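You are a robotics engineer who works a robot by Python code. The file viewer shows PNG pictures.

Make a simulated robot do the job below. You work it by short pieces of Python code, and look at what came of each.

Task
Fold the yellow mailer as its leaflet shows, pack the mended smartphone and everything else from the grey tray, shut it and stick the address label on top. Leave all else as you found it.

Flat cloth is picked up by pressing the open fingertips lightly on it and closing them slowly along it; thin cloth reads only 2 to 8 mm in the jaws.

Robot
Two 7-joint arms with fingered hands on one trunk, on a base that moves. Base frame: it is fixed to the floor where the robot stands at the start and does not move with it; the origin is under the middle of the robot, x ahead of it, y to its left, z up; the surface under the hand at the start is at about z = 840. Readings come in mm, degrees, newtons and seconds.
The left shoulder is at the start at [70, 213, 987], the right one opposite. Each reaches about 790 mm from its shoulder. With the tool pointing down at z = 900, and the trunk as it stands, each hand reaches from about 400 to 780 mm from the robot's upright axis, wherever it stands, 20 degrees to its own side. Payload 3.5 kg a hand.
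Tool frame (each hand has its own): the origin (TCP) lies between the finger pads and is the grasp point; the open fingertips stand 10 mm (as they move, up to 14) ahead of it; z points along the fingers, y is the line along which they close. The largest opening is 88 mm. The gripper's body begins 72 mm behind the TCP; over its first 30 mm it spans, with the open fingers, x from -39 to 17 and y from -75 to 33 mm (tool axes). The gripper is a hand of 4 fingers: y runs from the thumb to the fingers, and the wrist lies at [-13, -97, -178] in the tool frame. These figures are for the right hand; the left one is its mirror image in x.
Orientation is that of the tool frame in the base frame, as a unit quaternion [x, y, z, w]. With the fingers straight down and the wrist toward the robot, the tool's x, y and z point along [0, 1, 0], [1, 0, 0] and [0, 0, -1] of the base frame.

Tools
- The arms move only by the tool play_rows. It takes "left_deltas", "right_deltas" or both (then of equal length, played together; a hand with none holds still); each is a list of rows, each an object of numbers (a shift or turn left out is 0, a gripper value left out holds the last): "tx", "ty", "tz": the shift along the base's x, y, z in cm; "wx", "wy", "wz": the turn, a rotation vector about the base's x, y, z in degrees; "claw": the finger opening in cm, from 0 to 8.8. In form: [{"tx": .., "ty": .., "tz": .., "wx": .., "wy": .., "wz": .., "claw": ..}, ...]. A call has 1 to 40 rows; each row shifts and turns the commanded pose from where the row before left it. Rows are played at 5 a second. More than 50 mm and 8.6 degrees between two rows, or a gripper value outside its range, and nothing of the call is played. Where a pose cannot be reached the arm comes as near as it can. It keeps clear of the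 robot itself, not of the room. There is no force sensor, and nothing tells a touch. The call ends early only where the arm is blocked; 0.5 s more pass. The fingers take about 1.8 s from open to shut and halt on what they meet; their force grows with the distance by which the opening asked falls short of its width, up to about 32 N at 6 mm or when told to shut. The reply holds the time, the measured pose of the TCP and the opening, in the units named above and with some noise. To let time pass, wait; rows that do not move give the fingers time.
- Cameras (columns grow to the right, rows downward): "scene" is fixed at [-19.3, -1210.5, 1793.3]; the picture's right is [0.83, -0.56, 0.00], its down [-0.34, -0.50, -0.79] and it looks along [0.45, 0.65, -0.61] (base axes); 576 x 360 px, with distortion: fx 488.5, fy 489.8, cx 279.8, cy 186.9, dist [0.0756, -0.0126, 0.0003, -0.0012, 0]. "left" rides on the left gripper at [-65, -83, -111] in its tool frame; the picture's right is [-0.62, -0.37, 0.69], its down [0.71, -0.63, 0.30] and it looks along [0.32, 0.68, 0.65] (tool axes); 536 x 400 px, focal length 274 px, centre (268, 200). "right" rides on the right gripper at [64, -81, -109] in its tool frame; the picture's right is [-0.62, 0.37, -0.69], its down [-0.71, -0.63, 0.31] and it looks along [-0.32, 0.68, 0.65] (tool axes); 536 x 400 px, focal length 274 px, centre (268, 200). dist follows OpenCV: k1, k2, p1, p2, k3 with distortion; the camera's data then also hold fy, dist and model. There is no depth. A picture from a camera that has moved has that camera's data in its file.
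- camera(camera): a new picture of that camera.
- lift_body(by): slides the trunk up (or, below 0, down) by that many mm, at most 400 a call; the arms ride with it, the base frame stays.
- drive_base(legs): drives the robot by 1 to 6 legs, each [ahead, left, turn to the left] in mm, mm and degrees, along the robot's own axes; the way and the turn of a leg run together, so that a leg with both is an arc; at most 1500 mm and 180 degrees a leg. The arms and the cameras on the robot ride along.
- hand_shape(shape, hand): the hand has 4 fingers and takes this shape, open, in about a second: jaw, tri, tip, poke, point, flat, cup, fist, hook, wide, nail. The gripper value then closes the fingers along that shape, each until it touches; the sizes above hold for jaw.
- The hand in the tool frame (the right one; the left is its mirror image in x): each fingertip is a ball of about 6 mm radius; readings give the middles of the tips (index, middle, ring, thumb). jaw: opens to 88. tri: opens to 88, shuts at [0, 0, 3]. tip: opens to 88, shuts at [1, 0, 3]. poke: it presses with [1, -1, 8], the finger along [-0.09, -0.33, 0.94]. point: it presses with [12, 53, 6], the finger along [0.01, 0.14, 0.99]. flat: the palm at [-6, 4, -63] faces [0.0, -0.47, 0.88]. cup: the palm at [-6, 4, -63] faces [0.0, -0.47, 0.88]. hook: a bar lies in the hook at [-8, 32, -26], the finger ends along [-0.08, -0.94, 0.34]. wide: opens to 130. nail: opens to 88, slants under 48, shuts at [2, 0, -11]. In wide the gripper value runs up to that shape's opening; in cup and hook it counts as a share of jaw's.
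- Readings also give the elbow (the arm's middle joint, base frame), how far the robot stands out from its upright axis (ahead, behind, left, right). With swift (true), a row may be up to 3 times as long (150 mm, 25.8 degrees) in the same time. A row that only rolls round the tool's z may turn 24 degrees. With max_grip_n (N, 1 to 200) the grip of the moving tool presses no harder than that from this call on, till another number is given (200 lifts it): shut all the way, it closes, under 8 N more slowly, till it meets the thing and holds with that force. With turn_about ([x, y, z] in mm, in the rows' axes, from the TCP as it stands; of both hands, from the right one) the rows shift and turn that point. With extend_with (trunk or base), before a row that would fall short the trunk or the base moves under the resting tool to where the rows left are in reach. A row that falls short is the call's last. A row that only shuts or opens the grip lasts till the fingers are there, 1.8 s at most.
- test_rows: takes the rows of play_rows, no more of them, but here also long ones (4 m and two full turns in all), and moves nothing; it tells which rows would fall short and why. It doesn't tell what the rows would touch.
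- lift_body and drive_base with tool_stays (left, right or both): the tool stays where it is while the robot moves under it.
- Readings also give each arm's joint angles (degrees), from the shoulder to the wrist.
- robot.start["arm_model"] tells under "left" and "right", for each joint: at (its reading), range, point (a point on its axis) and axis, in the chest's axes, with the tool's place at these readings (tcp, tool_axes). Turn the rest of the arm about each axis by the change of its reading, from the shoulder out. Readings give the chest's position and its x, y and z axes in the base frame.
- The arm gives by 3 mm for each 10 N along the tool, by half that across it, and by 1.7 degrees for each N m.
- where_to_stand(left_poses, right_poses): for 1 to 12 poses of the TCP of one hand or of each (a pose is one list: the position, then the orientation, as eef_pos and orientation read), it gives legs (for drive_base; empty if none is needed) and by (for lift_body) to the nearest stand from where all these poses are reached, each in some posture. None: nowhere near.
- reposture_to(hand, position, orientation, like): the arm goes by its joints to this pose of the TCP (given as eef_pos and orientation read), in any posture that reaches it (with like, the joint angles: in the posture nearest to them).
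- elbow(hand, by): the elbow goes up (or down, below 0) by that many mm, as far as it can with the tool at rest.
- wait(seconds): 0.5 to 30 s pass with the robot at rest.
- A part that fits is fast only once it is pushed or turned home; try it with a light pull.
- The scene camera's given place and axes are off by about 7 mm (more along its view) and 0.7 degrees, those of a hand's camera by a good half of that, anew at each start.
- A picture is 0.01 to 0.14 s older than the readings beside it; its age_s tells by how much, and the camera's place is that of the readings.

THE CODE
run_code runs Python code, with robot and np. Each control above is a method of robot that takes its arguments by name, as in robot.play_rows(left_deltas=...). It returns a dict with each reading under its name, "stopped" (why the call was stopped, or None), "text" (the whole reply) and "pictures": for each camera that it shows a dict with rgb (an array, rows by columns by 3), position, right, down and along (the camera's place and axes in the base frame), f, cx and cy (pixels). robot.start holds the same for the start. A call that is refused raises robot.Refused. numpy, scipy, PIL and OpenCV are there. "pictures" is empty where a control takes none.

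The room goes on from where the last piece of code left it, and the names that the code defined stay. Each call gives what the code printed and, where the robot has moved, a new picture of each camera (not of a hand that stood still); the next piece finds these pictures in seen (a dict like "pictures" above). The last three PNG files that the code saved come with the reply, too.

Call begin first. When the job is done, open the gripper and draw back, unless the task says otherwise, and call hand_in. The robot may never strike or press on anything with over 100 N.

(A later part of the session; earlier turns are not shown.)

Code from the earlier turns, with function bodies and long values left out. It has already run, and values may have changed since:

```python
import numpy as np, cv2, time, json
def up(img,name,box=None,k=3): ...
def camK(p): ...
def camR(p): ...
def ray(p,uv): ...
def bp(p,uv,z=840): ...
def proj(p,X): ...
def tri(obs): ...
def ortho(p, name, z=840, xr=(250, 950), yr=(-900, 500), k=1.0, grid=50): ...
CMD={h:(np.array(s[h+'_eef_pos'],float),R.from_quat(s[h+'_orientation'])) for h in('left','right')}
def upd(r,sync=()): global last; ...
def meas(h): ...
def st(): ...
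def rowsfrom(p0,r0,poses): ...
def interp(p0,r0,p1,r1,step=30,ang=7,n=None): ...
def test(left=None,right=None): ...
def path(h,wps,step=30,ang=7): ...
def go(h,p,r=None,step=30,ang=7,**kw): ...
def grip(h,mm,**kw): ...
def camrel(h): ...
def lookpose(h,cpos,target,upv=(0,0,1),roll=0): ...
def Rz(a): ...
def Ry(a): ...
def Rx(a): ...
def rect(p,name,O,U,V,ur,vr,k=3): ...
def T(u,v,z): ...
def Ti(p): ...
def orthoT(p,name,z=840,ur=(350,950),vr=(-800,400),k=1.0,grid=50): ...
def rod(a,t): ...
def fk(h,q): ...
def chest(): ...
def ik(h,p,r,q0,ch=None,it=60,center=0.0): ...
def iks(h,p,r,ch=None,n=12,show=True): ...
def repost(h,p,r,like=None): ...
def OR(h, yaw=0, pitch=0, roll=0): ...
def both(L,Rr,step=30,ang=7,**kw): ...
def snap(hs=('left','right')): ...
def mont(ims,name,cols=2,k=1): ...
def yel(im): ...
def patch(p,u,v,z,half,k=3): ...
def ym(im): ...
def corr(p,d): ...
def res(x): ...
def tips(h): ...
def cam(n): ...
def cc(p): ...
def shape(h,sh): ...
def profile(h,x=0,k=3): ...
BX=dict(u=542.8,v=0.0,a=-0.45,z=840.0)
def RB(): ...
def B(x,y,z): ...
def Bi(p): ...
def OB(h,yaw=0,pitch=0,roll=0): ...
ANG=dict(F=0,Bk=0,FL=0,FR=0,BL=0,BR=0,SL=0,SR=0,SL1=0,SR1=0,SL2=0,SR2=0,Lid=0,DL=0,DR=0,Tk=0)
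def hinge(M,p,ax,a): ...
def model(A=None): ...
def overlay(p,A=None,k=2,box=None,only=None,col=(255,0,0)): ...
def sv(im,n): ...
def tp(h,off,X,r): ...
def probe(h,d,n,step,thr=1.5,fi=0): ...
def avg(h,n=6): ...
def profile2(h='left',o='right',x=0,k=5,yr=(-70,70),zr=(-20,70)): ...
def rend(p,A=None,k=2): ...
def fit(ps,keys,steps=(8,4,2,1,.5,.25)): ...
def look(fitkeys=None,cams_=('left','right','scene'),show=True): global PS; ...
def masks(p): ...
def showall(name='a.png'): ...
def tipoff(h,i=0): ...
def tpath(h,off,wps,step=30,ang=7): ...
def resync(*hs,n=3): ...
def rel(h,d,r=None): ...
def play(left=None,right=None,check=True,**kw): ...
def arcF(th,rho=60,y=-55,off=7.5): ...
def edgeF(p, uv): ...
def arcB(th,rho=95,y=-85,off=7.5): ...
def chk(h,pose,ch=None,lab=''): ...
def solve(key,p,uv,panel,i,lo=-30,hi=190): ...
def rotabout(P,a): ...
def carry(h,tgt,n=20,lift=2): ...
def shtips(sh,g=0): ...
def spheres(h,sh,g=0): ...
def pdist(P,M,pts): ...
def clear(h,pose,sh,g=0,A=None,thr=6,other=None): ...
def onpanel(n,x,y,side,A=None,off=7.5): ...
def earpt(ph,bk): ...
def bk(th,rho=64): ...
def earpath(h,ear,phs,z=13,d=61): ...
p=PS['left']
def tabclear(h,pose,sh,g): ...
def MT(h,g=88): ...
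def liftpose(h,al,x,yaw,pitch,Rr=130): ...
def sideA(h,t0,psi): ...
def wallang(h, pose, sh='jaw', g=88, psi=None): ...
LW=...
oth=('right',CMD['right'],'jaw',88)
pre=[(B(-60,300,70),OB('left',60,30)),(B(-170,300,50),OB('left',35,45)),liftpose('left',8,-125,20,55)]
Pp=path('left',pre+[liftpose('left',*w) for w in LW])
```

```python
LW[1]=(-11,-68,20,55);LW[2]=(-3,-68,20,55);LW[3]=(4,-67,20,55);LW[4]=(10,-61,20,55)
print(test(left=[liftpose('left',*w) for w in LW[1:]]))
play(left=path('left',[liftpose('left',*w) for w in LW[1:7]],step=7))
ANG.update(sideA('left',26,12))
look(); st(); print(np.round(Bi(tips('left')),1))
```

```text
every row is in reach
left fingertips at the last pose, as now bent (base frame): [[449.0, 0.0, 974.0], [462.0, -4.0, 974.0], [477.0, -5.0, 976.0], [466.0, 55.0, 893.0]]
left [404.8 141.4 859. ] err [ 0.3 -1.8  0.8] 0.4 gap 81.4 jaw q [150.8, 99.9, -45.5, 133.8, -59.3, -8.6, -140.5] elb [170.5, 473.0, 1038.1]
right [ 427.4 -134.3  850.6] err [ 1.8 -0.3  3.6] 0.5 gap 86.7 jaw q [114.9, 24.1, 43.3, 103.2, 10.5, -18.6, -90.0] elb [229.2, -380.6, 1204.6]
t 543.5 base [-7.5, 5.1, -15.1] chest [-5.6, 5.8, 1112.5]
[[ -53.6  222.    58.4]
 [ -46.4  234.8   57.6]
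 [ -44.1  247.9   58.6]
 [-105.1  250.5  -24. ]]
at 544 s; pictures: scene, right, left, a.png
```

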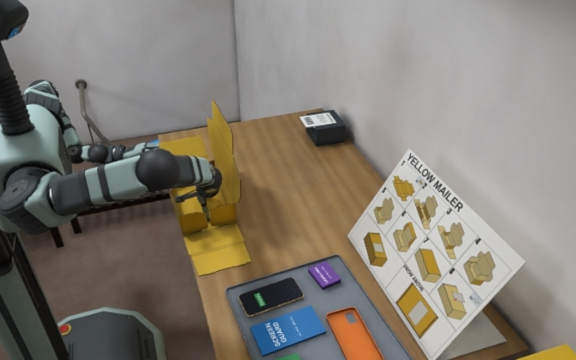

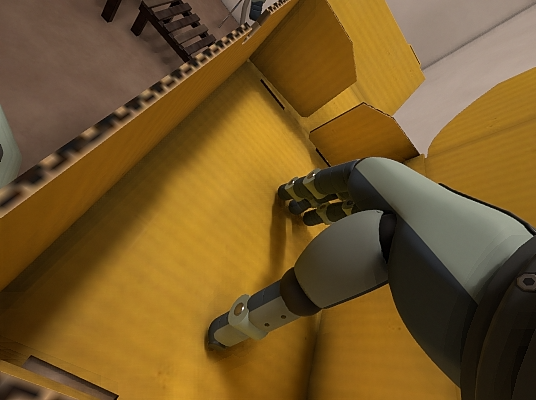

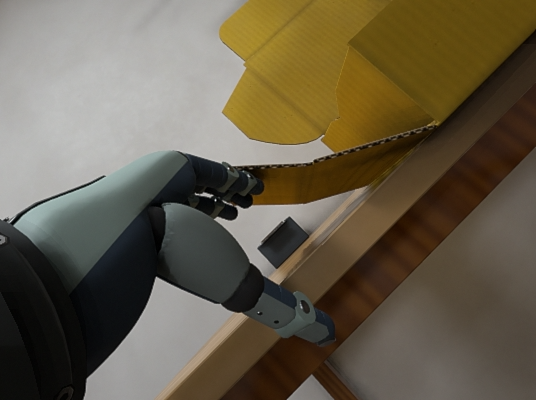

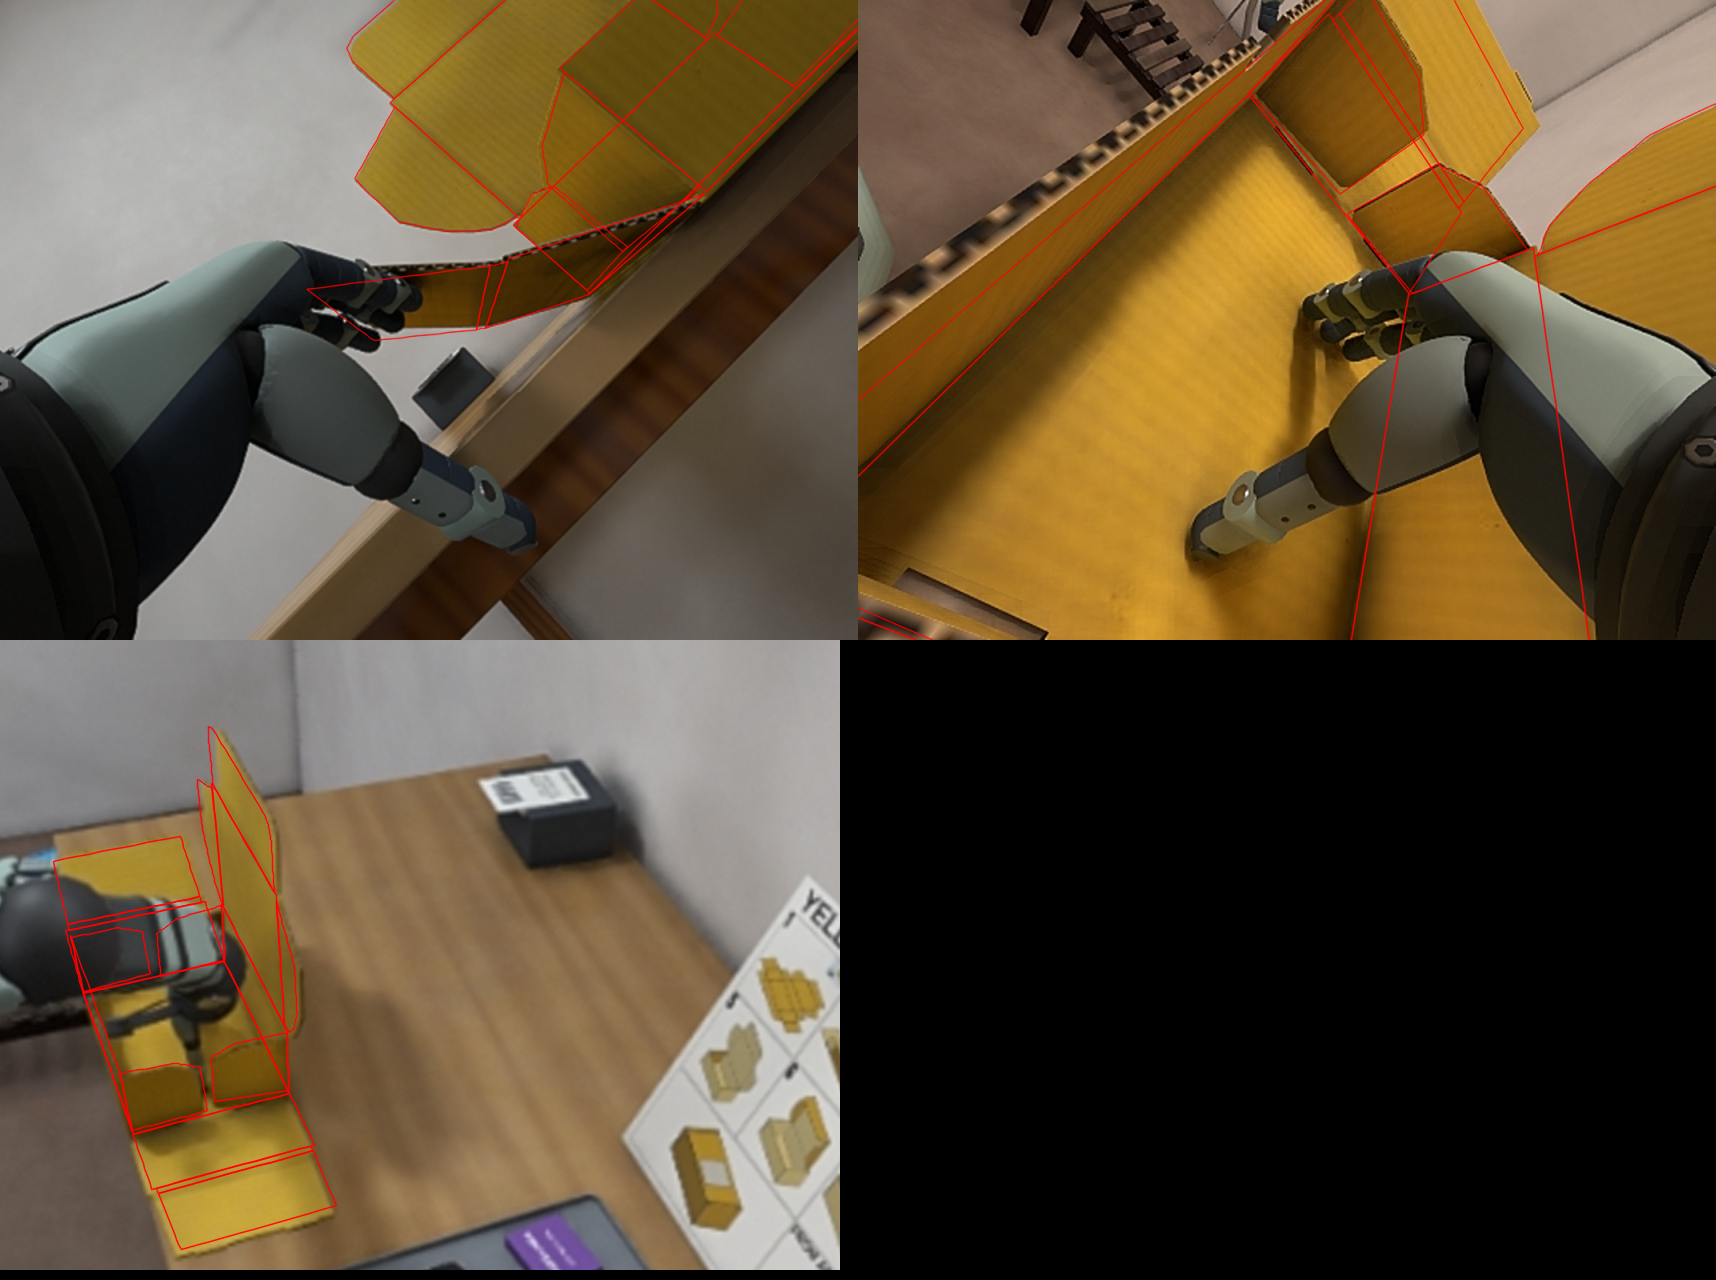

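```python
play(left=path('left',[liftpose('left',*w) for w in LW[7:14]],step=12,ang=5))
ANG.update(sideA('left',73,36))
look(); st(); print(np.round(Bi(tips('left')),1))
```

```text
left [461.1  45.8 932.7] err [ 1.  -2.3 -0.1] 0.5 gap 86.1 jaw q [101.1, 56.8, 29.4, 94.0, -58.7, -50.1, -82.5] elb [345.1, 379.7, 1112.0]
right [ 427.2 -134.2  850.8] err [ 1.6 -0.2  3.8] 0.3 gap 77.5 jaw q [115.5, 24.1, 43.4, 103.5, 10.7, -18.8, -89.8] elb [229.2, -380.6, 1204.6]
t 550.2 base [-7.5, 5.1, -15.1] chest [-5.8, 6.7, 1107.6]
[[ -7.3 127.7 132.3]
 [  6.7 127.1 131.4]
 [ 20.1 130.9 132.5]
 [ -5.1 186.   49.5]]
at 550 s; pictures: scene, right, left, a.png
```

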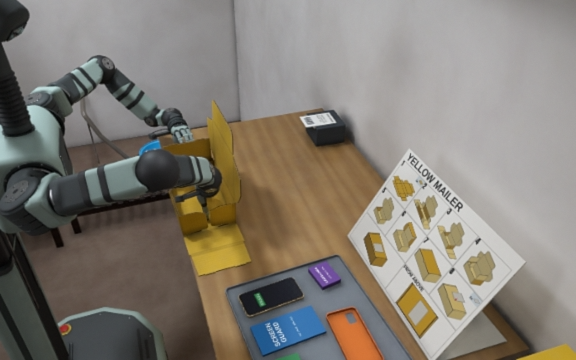

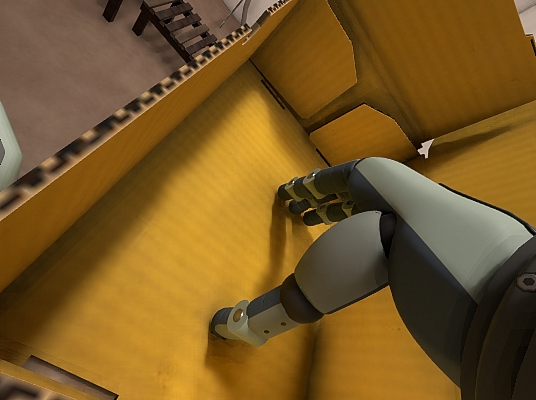

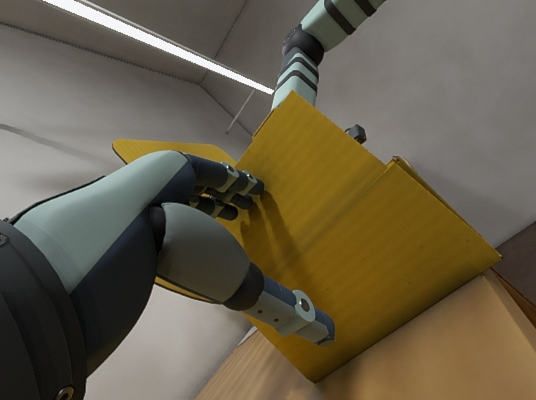

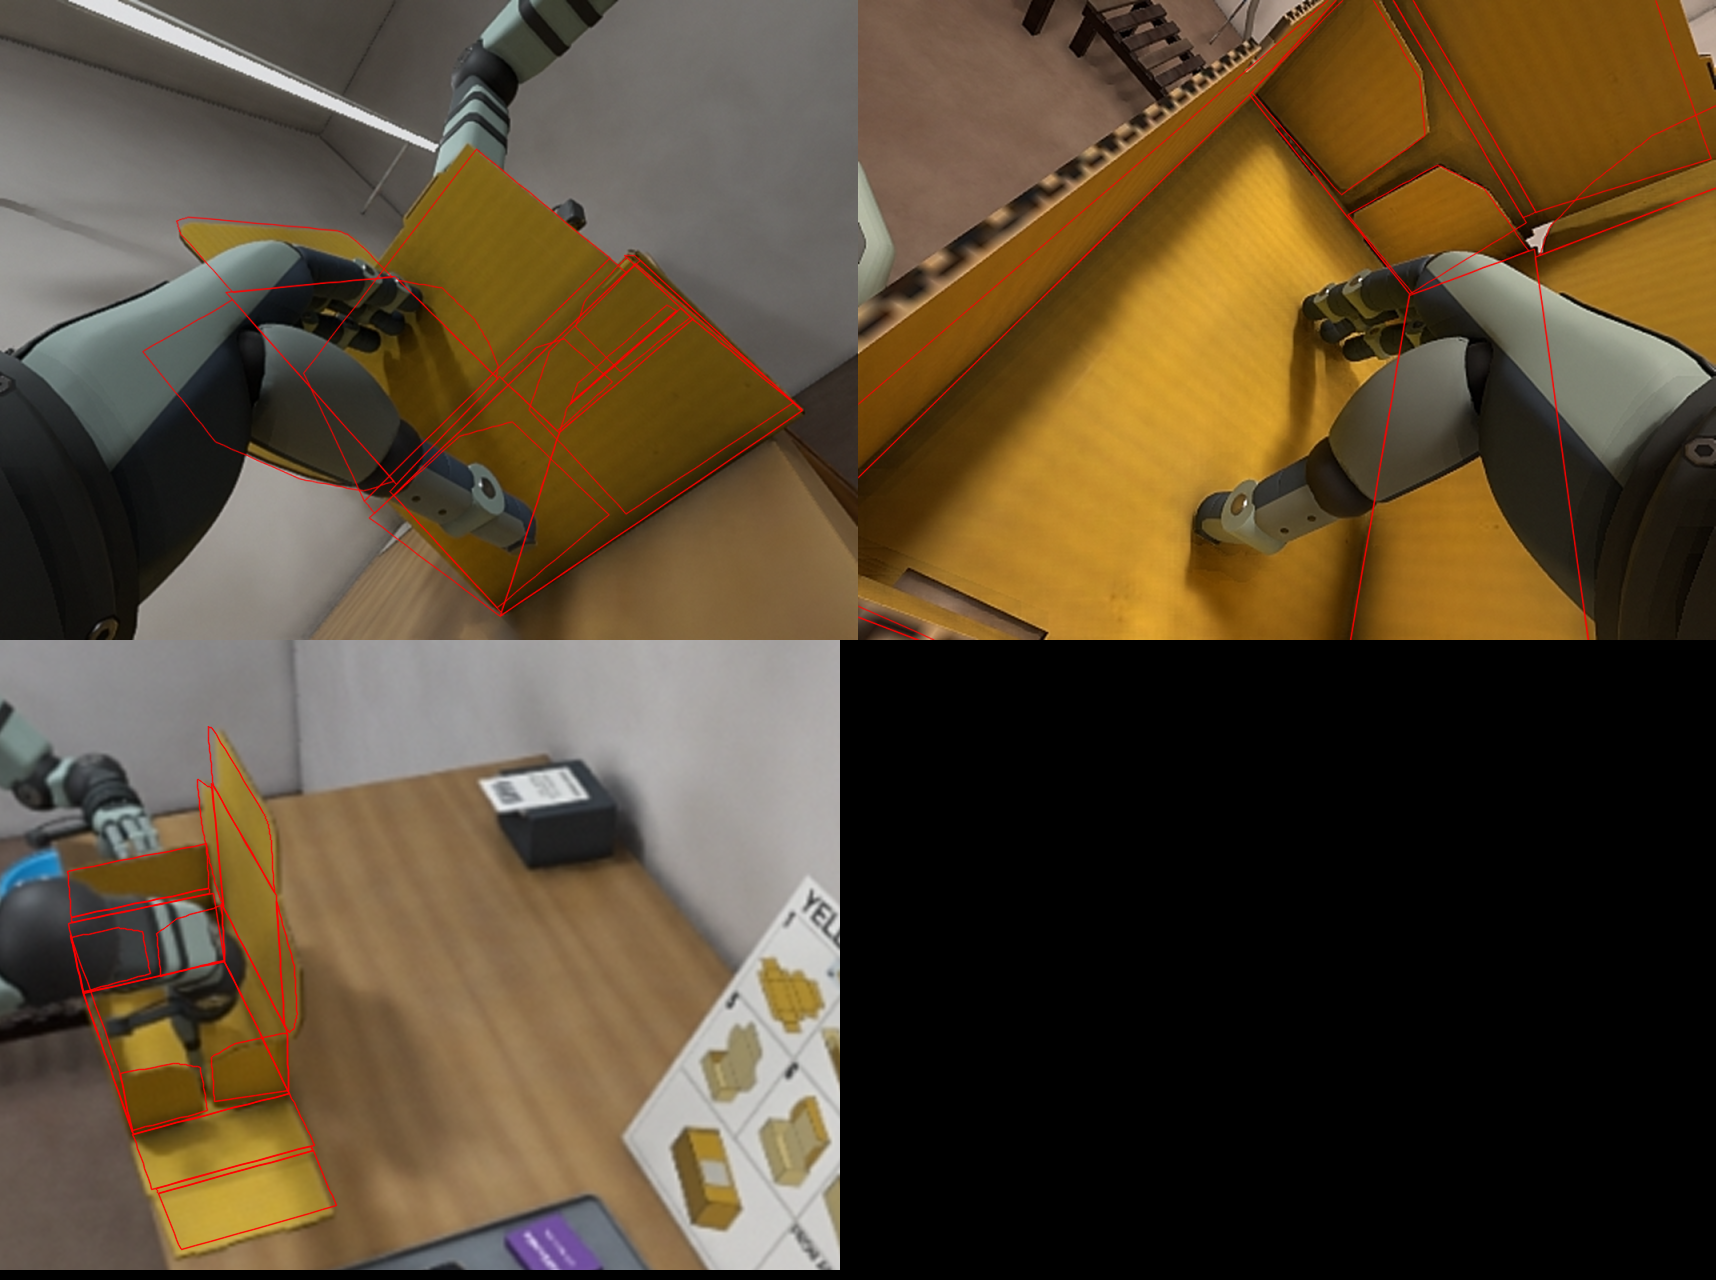

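```python
def rollpose(h,psi,rho=52,zt=42,x=4,yaw=90,yt=126,pmax=55,dn=0):
    g=1 if h=='left' else -1;a=np.radians(psi);a1=a*0.52
    H2=np.array([118-7*np.sin(a1),80.5+7*np.cos(a1)])
    f=H2+rho*np.array([-np.sin(a),np.cos(a)])+(7.5+dn)*np.array([np.cos(a),np.sin(a)])
    d=f-np.array([yt,zt]);D=np.linalg.norm(d);pit=np.degrees(np.arctan2(d[1],-d[0]))
    if D>100:
        D=100;dy=min(yt-f[0],100);pit=max(pit,0);pit=min(np.degrees(np.arccos(dy/100)),pmax)
    gap=max(D-12,0);X=B(x+5,g*f[0],f[1])
    p,r=tp(h,MT(h,gap),X,OB(h,yaw,pit));return (p,r,gap),pit
RW=[(38,50,42),(48,51,42),(58,52,42),(68,52,42),(78,52,42),(90,52,44),(105,52,46),(120,52,46),(135,50,44),(150,47,42),(162,44,40),(172,42,39),(180,41,39)]
for w in RW:
    ps,pit=rollpose('left',*w);A=sideA('left',90,w[0])
    print(w,'pitch',round(pit),'gap',round(ps[2]),'thumb',np.round(Bi(ps[0]+ps[1].apply([0,-6-ps[2]/2,2]))),{k:v for k,v in clear('left',ps,'jaw',ps[2],A,other=oth).items() if 'tip' not in k or k.startswith('other')},'| R',{k:v for k,v in clear('right',CMD['right'],'jaw',88,A,thr=20).items() if k.startswith('SL')})
print(test(left=[liftpose('left',*LW[14])]+[rollpose('left',*w)[0] for w in RW]))
```

```text
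(38, 50, 42) pitch 68 gap 84 thumb [ -0. 127.  42.] {} | R {}
(48, 51, 42) pitch 63 gap 83 thumb [ -0. 127.  42.] {} | R {}
(58, 52, 42) pitch 57 gap 82 thumb [ -0. 127.  43.] {} | R {}
(68, 52, 42) pitch 51 gap 79 thumb [  0. 127.  43.] {} | R {}
(78, 52, 42) pitch 45 gap 76 thumb [ -0. 127.  43.] {} | R {}
(90, 52, 44) pitch 37 gap 69 thumb [ -0. 127.  45.] {'SL:th': 6} | R {}
(105, 52, 46) pitch 26 gap 61 thumb [  0. 126.  47.] {'FL:th': 5, 'SL:th': 4} | R {'SL2:f1': 19, 'SL2:f2': 19}
(120, 52, 46) pitch 16 gap 54 thumb [ -0. 126.  47.] {'FL:th': 4, 'SL:th': 3} | R {'SL2:f0': 19, 'SL2:f1': 15, 'SL2:f2': 17}
(135, 50, 44) pitch 9 gap 44 thumb [ -0. 126.  45.] {'FL:th': 3, 'SL:th': 2} | R {}
(150, 47, 42) pitch 4 gap 33 thumb [ -0. 126.  43.] {'FL:th': 3, 'SL:th': 2} | R {}
(162, 44, 40) pitch 3 gap 24 thumb [  0. 126.  41.] {'FL:th': 3, 'SL:th': 2} | R {}
(172, 42, 39) pitch 2 gap 16 thumb [ -0. 126.  40.] {'FL:th': 4, 'SL:th': 3, 'SL2:f0': 5, 'SL2:f1': 6} | R {}
(180, 41, 39) pitch 0 gap 10 thumb [ -0. 126.  40.] {'FL:th': 4, 'BL:f1': 4, 'BL:f2': 6, 'SL:th': 3, 'SL2:f0': 5, 'SL2:f1': 5, 'SL2:f2': 6} | R {}
every row is in reach
left fingertips at the last pose, as now bent (base frame): [[440.0, -47.0, 882.0], [454.0, -50.0, 881.0], [467.0, -53.0, 884.0], [467.0, 51.0, 883.0]]
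at 552 s; pictures: scene
```

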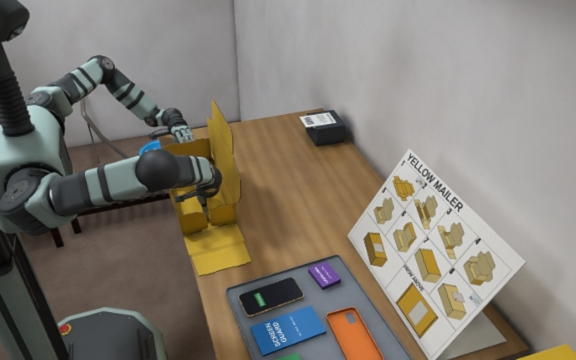

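```python
def fpose(h,psi,rho,pit,gap,x=4,yaw=90,dn=0):
    g=1 if h=='left' else -1;a=np.radians(psi);a1=a*0.52
    f=np.array([118-7*np.sin(a1),80.5+7*np.cos(a1)])+rho*np.array([-np.sin(a),np.cos(a)])+(7.5+dn)*np.array([np.cos(a),np.sin(a)])
    p,r=tp(h,MT(h,gap),B(x+5,g*f[0],f[1]),OB(h,yaw,pit));return (p,r)
W1=path('left',[liftpose('left',*LW[14]),fpose('left',38,50,55,88),fpose('left',48,51,55,88),fpose('left',58,52,55,88)],step=8)
W2=[rollpose('left',*w)[0] for w in [(64,52,40),(72,52,42),(81,52,43),(90,52,44)]]
print([round(w[2],1) for w in W2],[round(rollpose('left',*w)[1]) for w in [(64,52,40),(72,52,42),(81,52,43),(90,52,44)]])
play(left=W1+W2,max_grip_n=200)
ANG.update(sideA('left',90,90))
look(); st(); print(np.round(Bi(tips('left')),1))
```

```text
[np.float64(81.9), np.float64(77.7), np.float64(73.7), np.float64(69.4)] [54, 49, 43, 37]
left [450.7 -17.7 913.4] err [-0.2 -1.4  2.1] 0.4 gap 68.6 jaw q [116.8, 41.8, 18.9, 102.8, -41.5, -35.8, -90.1] elb [369.5, 321.5, 1181.1]
right [ 427.1 -134.6  850.8] err [ 1.5 -0.6  3.8] 0.5 gap 76.6 jaw q [115.4, 24.2, 43.4, 103.5, 10.6, -18.8, -89.8] elb [228.0, -382.0, 1206.5]
t 557.9 base [-7.5, 5.1, -15.1] chest [-5.9, 6.6, 1107.6]
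[[-5.300e+00  5.960e+01  9.560e+01]
 [ 8.600e+00  6.060e+01  9.490e+01]
 [ 2.310e+01  6.220e+01  9.780e+01]
 [ 1.000e-01  1.244e+02  4.730e+01]]
at 558 s; pictures: scene, left, a.png
```

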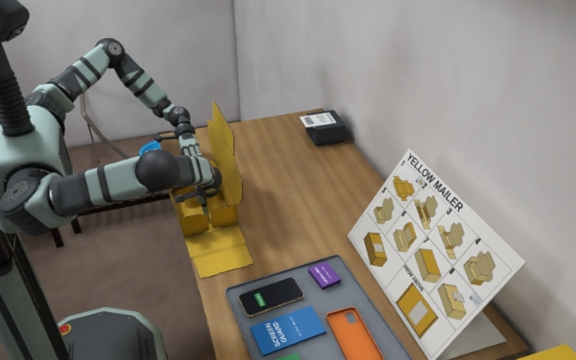

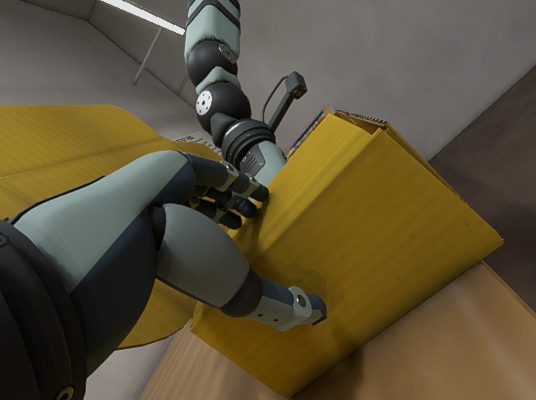

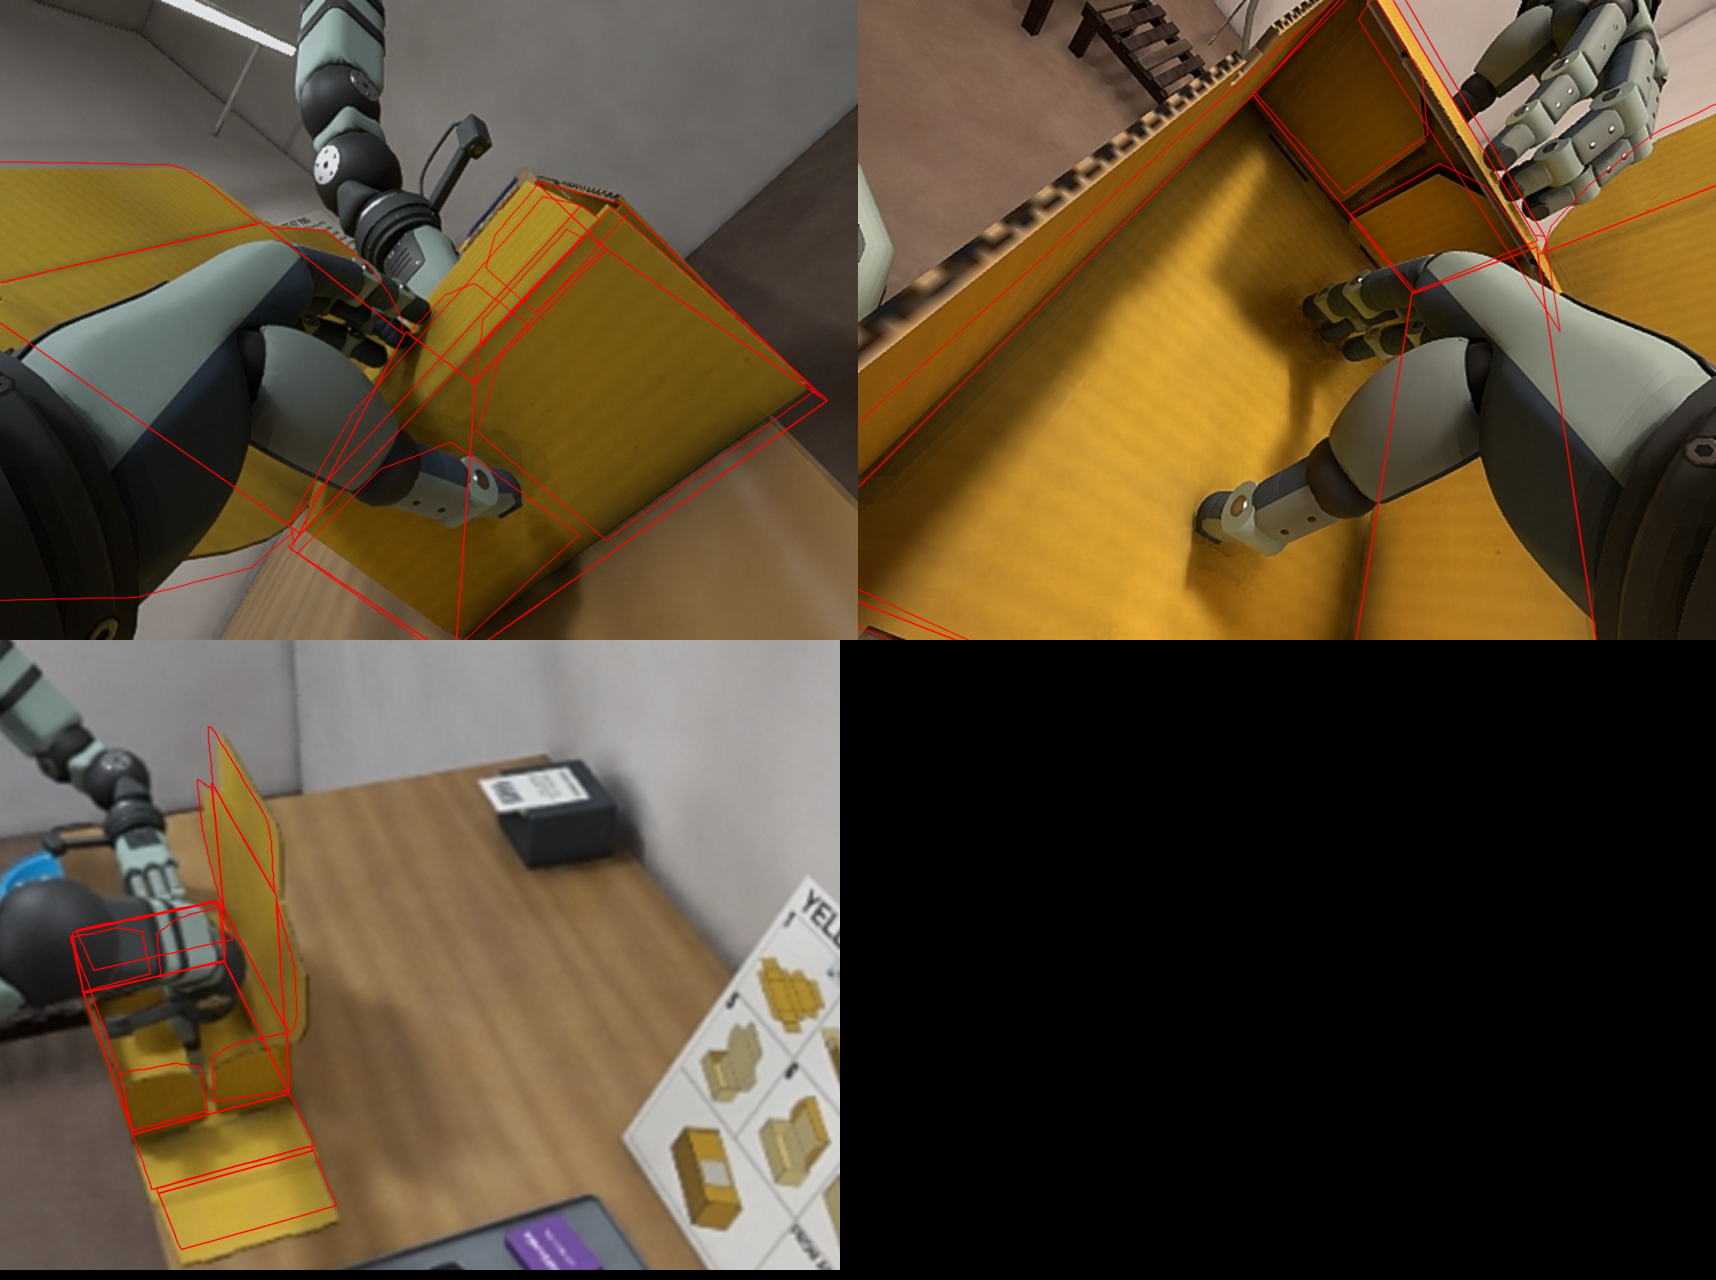

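```python
np.set_printoptions(suppress=True,precision=1)
p=PS['left']
for uv in [(502,245),(484,259),(400,320),(292,398)]: print('bottom',uv,Bi(bp(p,uv,841)))
ps=PS['scene']
for uv in [(200.5,277.5),(253,264)]: print('scene',Bi(bp(ps,uv,841)))
mont([cv2.resize(PS['left']['rgb'],None,fx=1.8,fy=1.8,interpolation=cv2.INTER_CUBIC),cv2.resize(PS['right']['rgb'],None,fx=1.8,fy=1.8,interpolation=cv2.INTER_CUBIC)],'b.png')
```

```text
bottom (502, 245) [-75.7 109.5   0.5]
bottom (484, 259) [-66.1 109.9   0.5]
bottom (400, 320) [-15.9 110.    0.5]
bottom (292, 398) [ 71.7 109.8   0.5]
scene [ -73.2 -293.     0.5]
scene [  67.6 -298.9    0.5]
at 558 s; pictures: b.png
```

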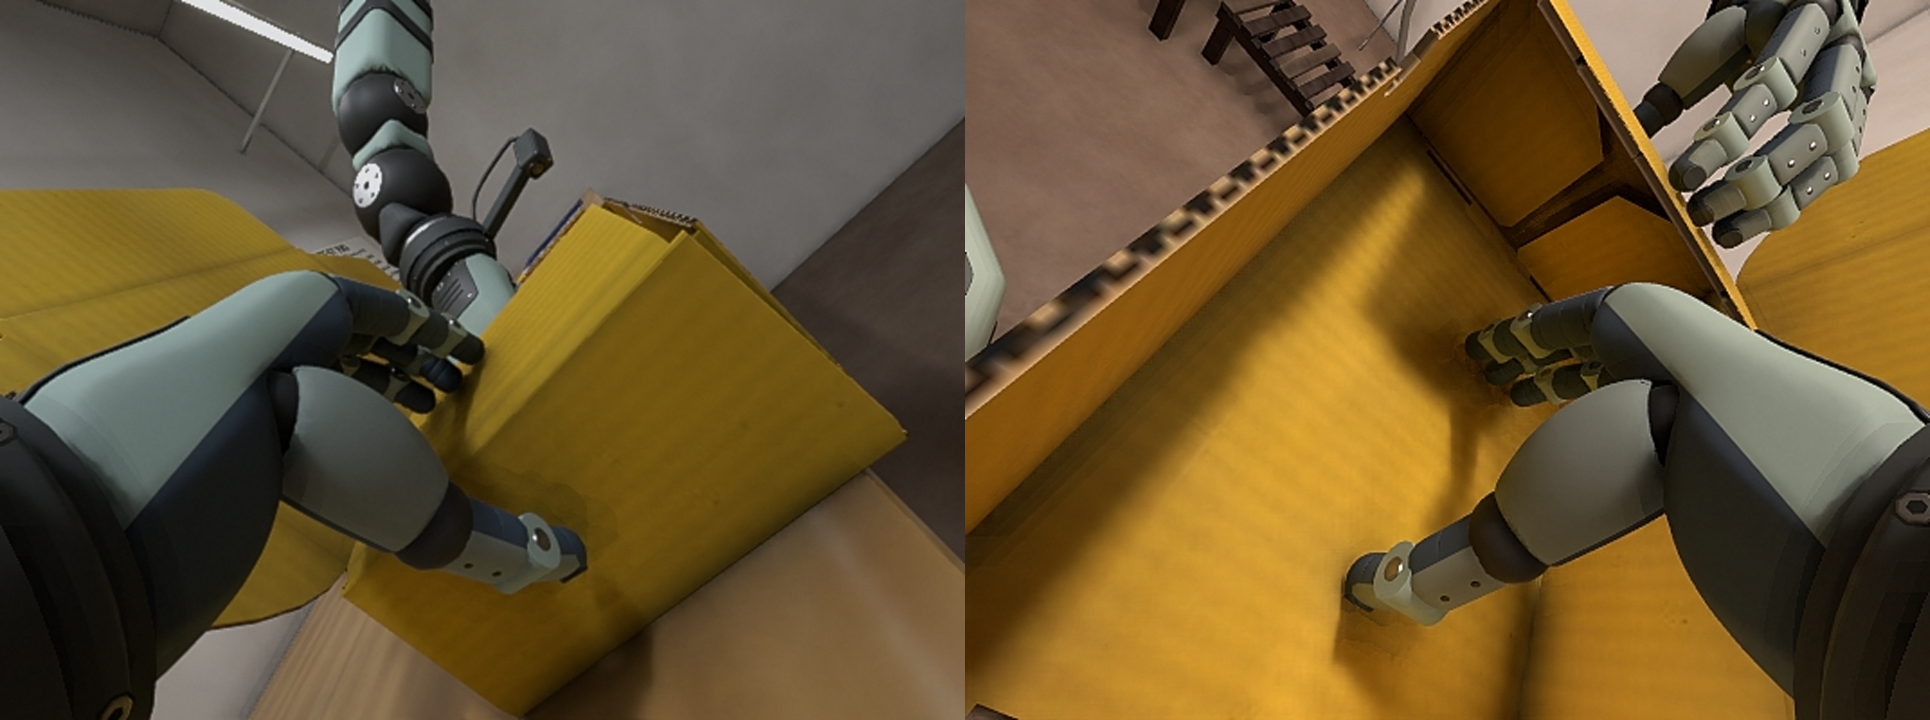

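```python
BX['v']-=8.3; BX['u']+=0.8
print(solve('SL',PS['left'],(384,128),'SL',1,60,100))
p=PS['left']
# intersect with plane x=-77.5
def onx(p,uv,x):
    v=ray(p,uv)[0];o=Bi(np.array(p['position']));d=RB().inv().apply(v);return o+d*(x-o[0])/d[0]
for uv,x in [((383,128),-77.5),((373,131),-73.5),((329,113),-71),((502,243),-77.5),((192,326),77.5),((388,123),-79)]: print(uv,onx(p,uv,x))
ANG.update(sideA('left',84,92))
showall()
```

```text
(np.float64(3.0), np.float64(83.5))
(383, 128) [-77.5 134.4  82.4]
(373, 131) [-73.5 147.2  87.3]
(329, 113) [-71.   74.9  96.5]
(502, 243) [-77.5 109.   -6.3]
(192, 326) [ 77.5 112.3  78.1]
(388, 123) [-79.  140.8  83.9]
at 558 s; pictures: a.png
```

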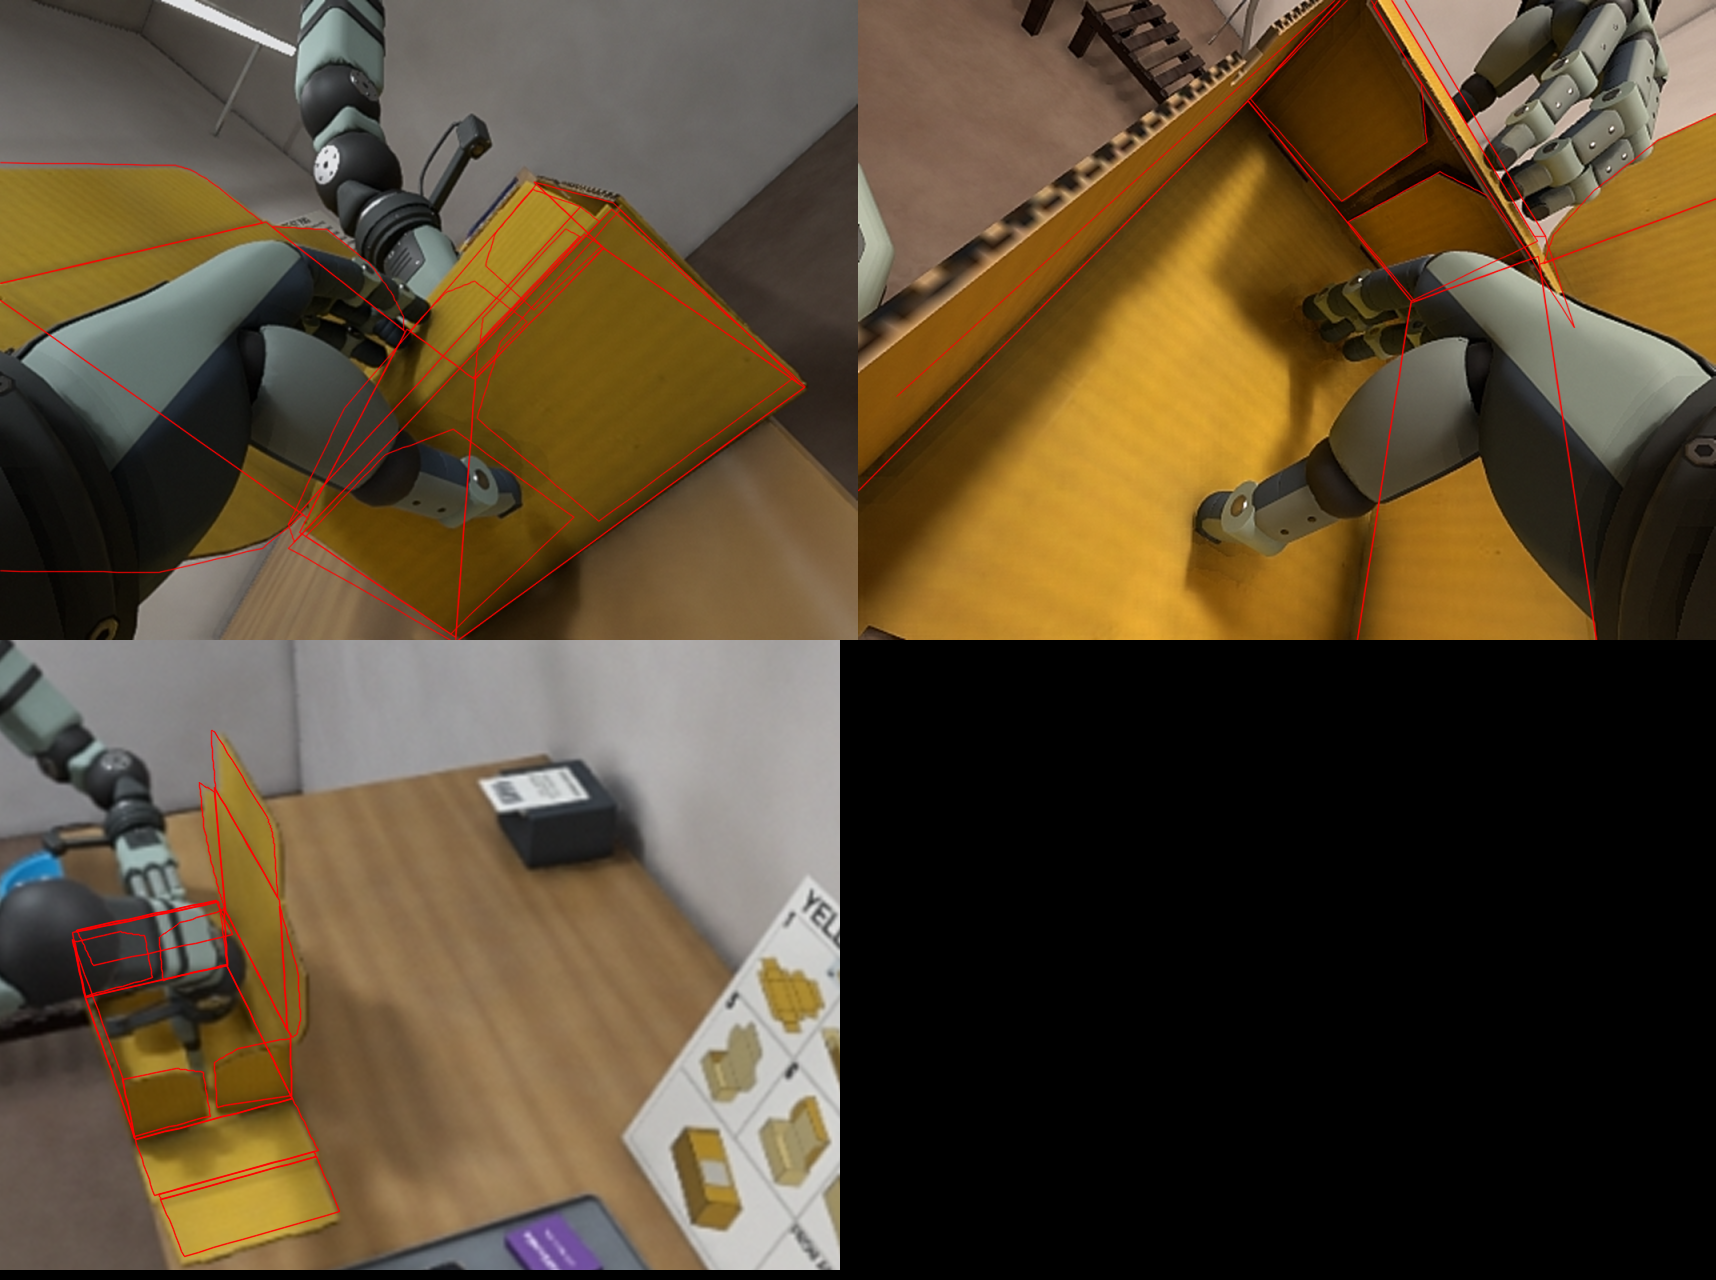

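```python
p=PS['left']
ims=[]
for box in [(160,270,310,400),(320,90,470,220)]:
    ims.append(cv2.resize(p['rgb'][box[1]:box[3],box[0]:box[2]],None,fx=5,fy=5,interpolation=cv2.INTER_CUBIC))
for box in [(160,270,310,400),(320,90,470,220)]:
    ims.append(overlay(p,sideA('left',90,90),k=5,box=box,only=['SL','SL1','SL2']))
mont(ims,'a.png')
```

```text
at 558 s; pictures: a.png
```

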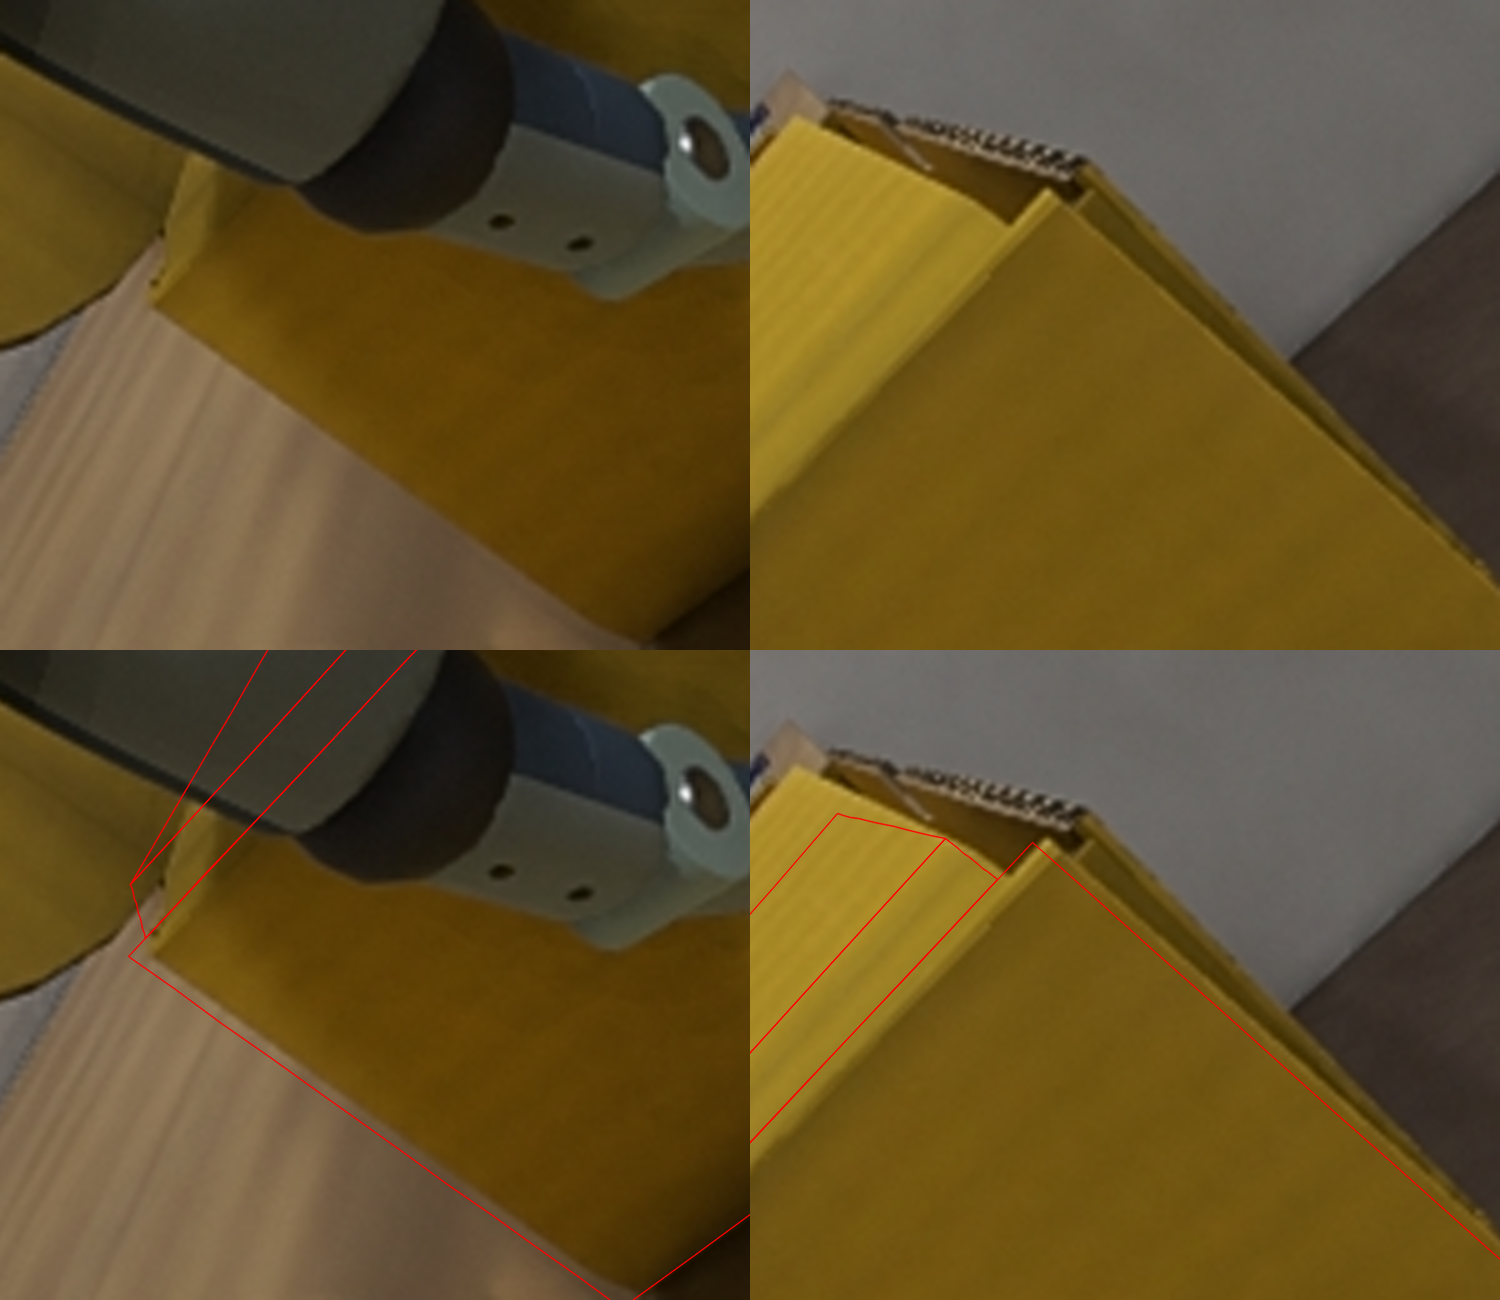

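```python
BX['u']-=1.5; ANG['F']=87
p0=Bi(CMD['right'][0]);print(p0)
play(right=path('right',[(B(p0[0],p0[1],16),None),(B(0,-31,16),None),(B(0,-31,5),None)],step=6))
W=[rollpose('left',*w,yt=127.5)[0] for w in [(90,52,46),(98,52,47),(106,52,48),(114,52,49),(122,52,49),(130,51,48),(138,50,47),(146,49,46),(153,48,45)]]
print([round(w[2],1) for w in W])
W[0]=W[0][:2]
W=[(0.5*(CMD['left'][0]+W[0][0]),W[0][1])]+W
play(left=W)
ANG.update(sideA('left',90,153))
look(); st(); print(np.round(Bi(tips('left')),1))
```

```text
[  2.  -16.8   6.5]
[np.float64(69.4), np.float64(65.5), np.float64(61.4), np.float64(57.3), np.float64(53.2), np.float64(48.4), np.float64(43.3), np.float64(37.9), np.float64(32.9)]
left [451.3 -18.2 887.7] err [ 1.1 -3.4  0.5] 0.1 gap 38.0 jaw q [134.6, 16.0, 14.5, 108.5, -13.8, -26.4, -82.3] elb [348.8, 206.0, 1289.0]
right [ 421.3 -149.4  851.6] err [ 0.7 -2.   6.1] 0.5 gap 78.1 jaw q [115.9, 25.9, 41.8, 104.4, 10.1, -19.2, -91.3] elb [223.4, -391.7, 1210.8]
t 564.4 base [-7.5, 5.1, -15.1] chest [-7.7, 4.7, 1111.7]
[[ -2.8  76.2  41.6]
 [ 10.7  75.9  42.4]
 [ 25.   77.9  45.7]
 [  2.1 125.1  46.5]]
at 565 s; pictures: scene, right, left, a.png
```

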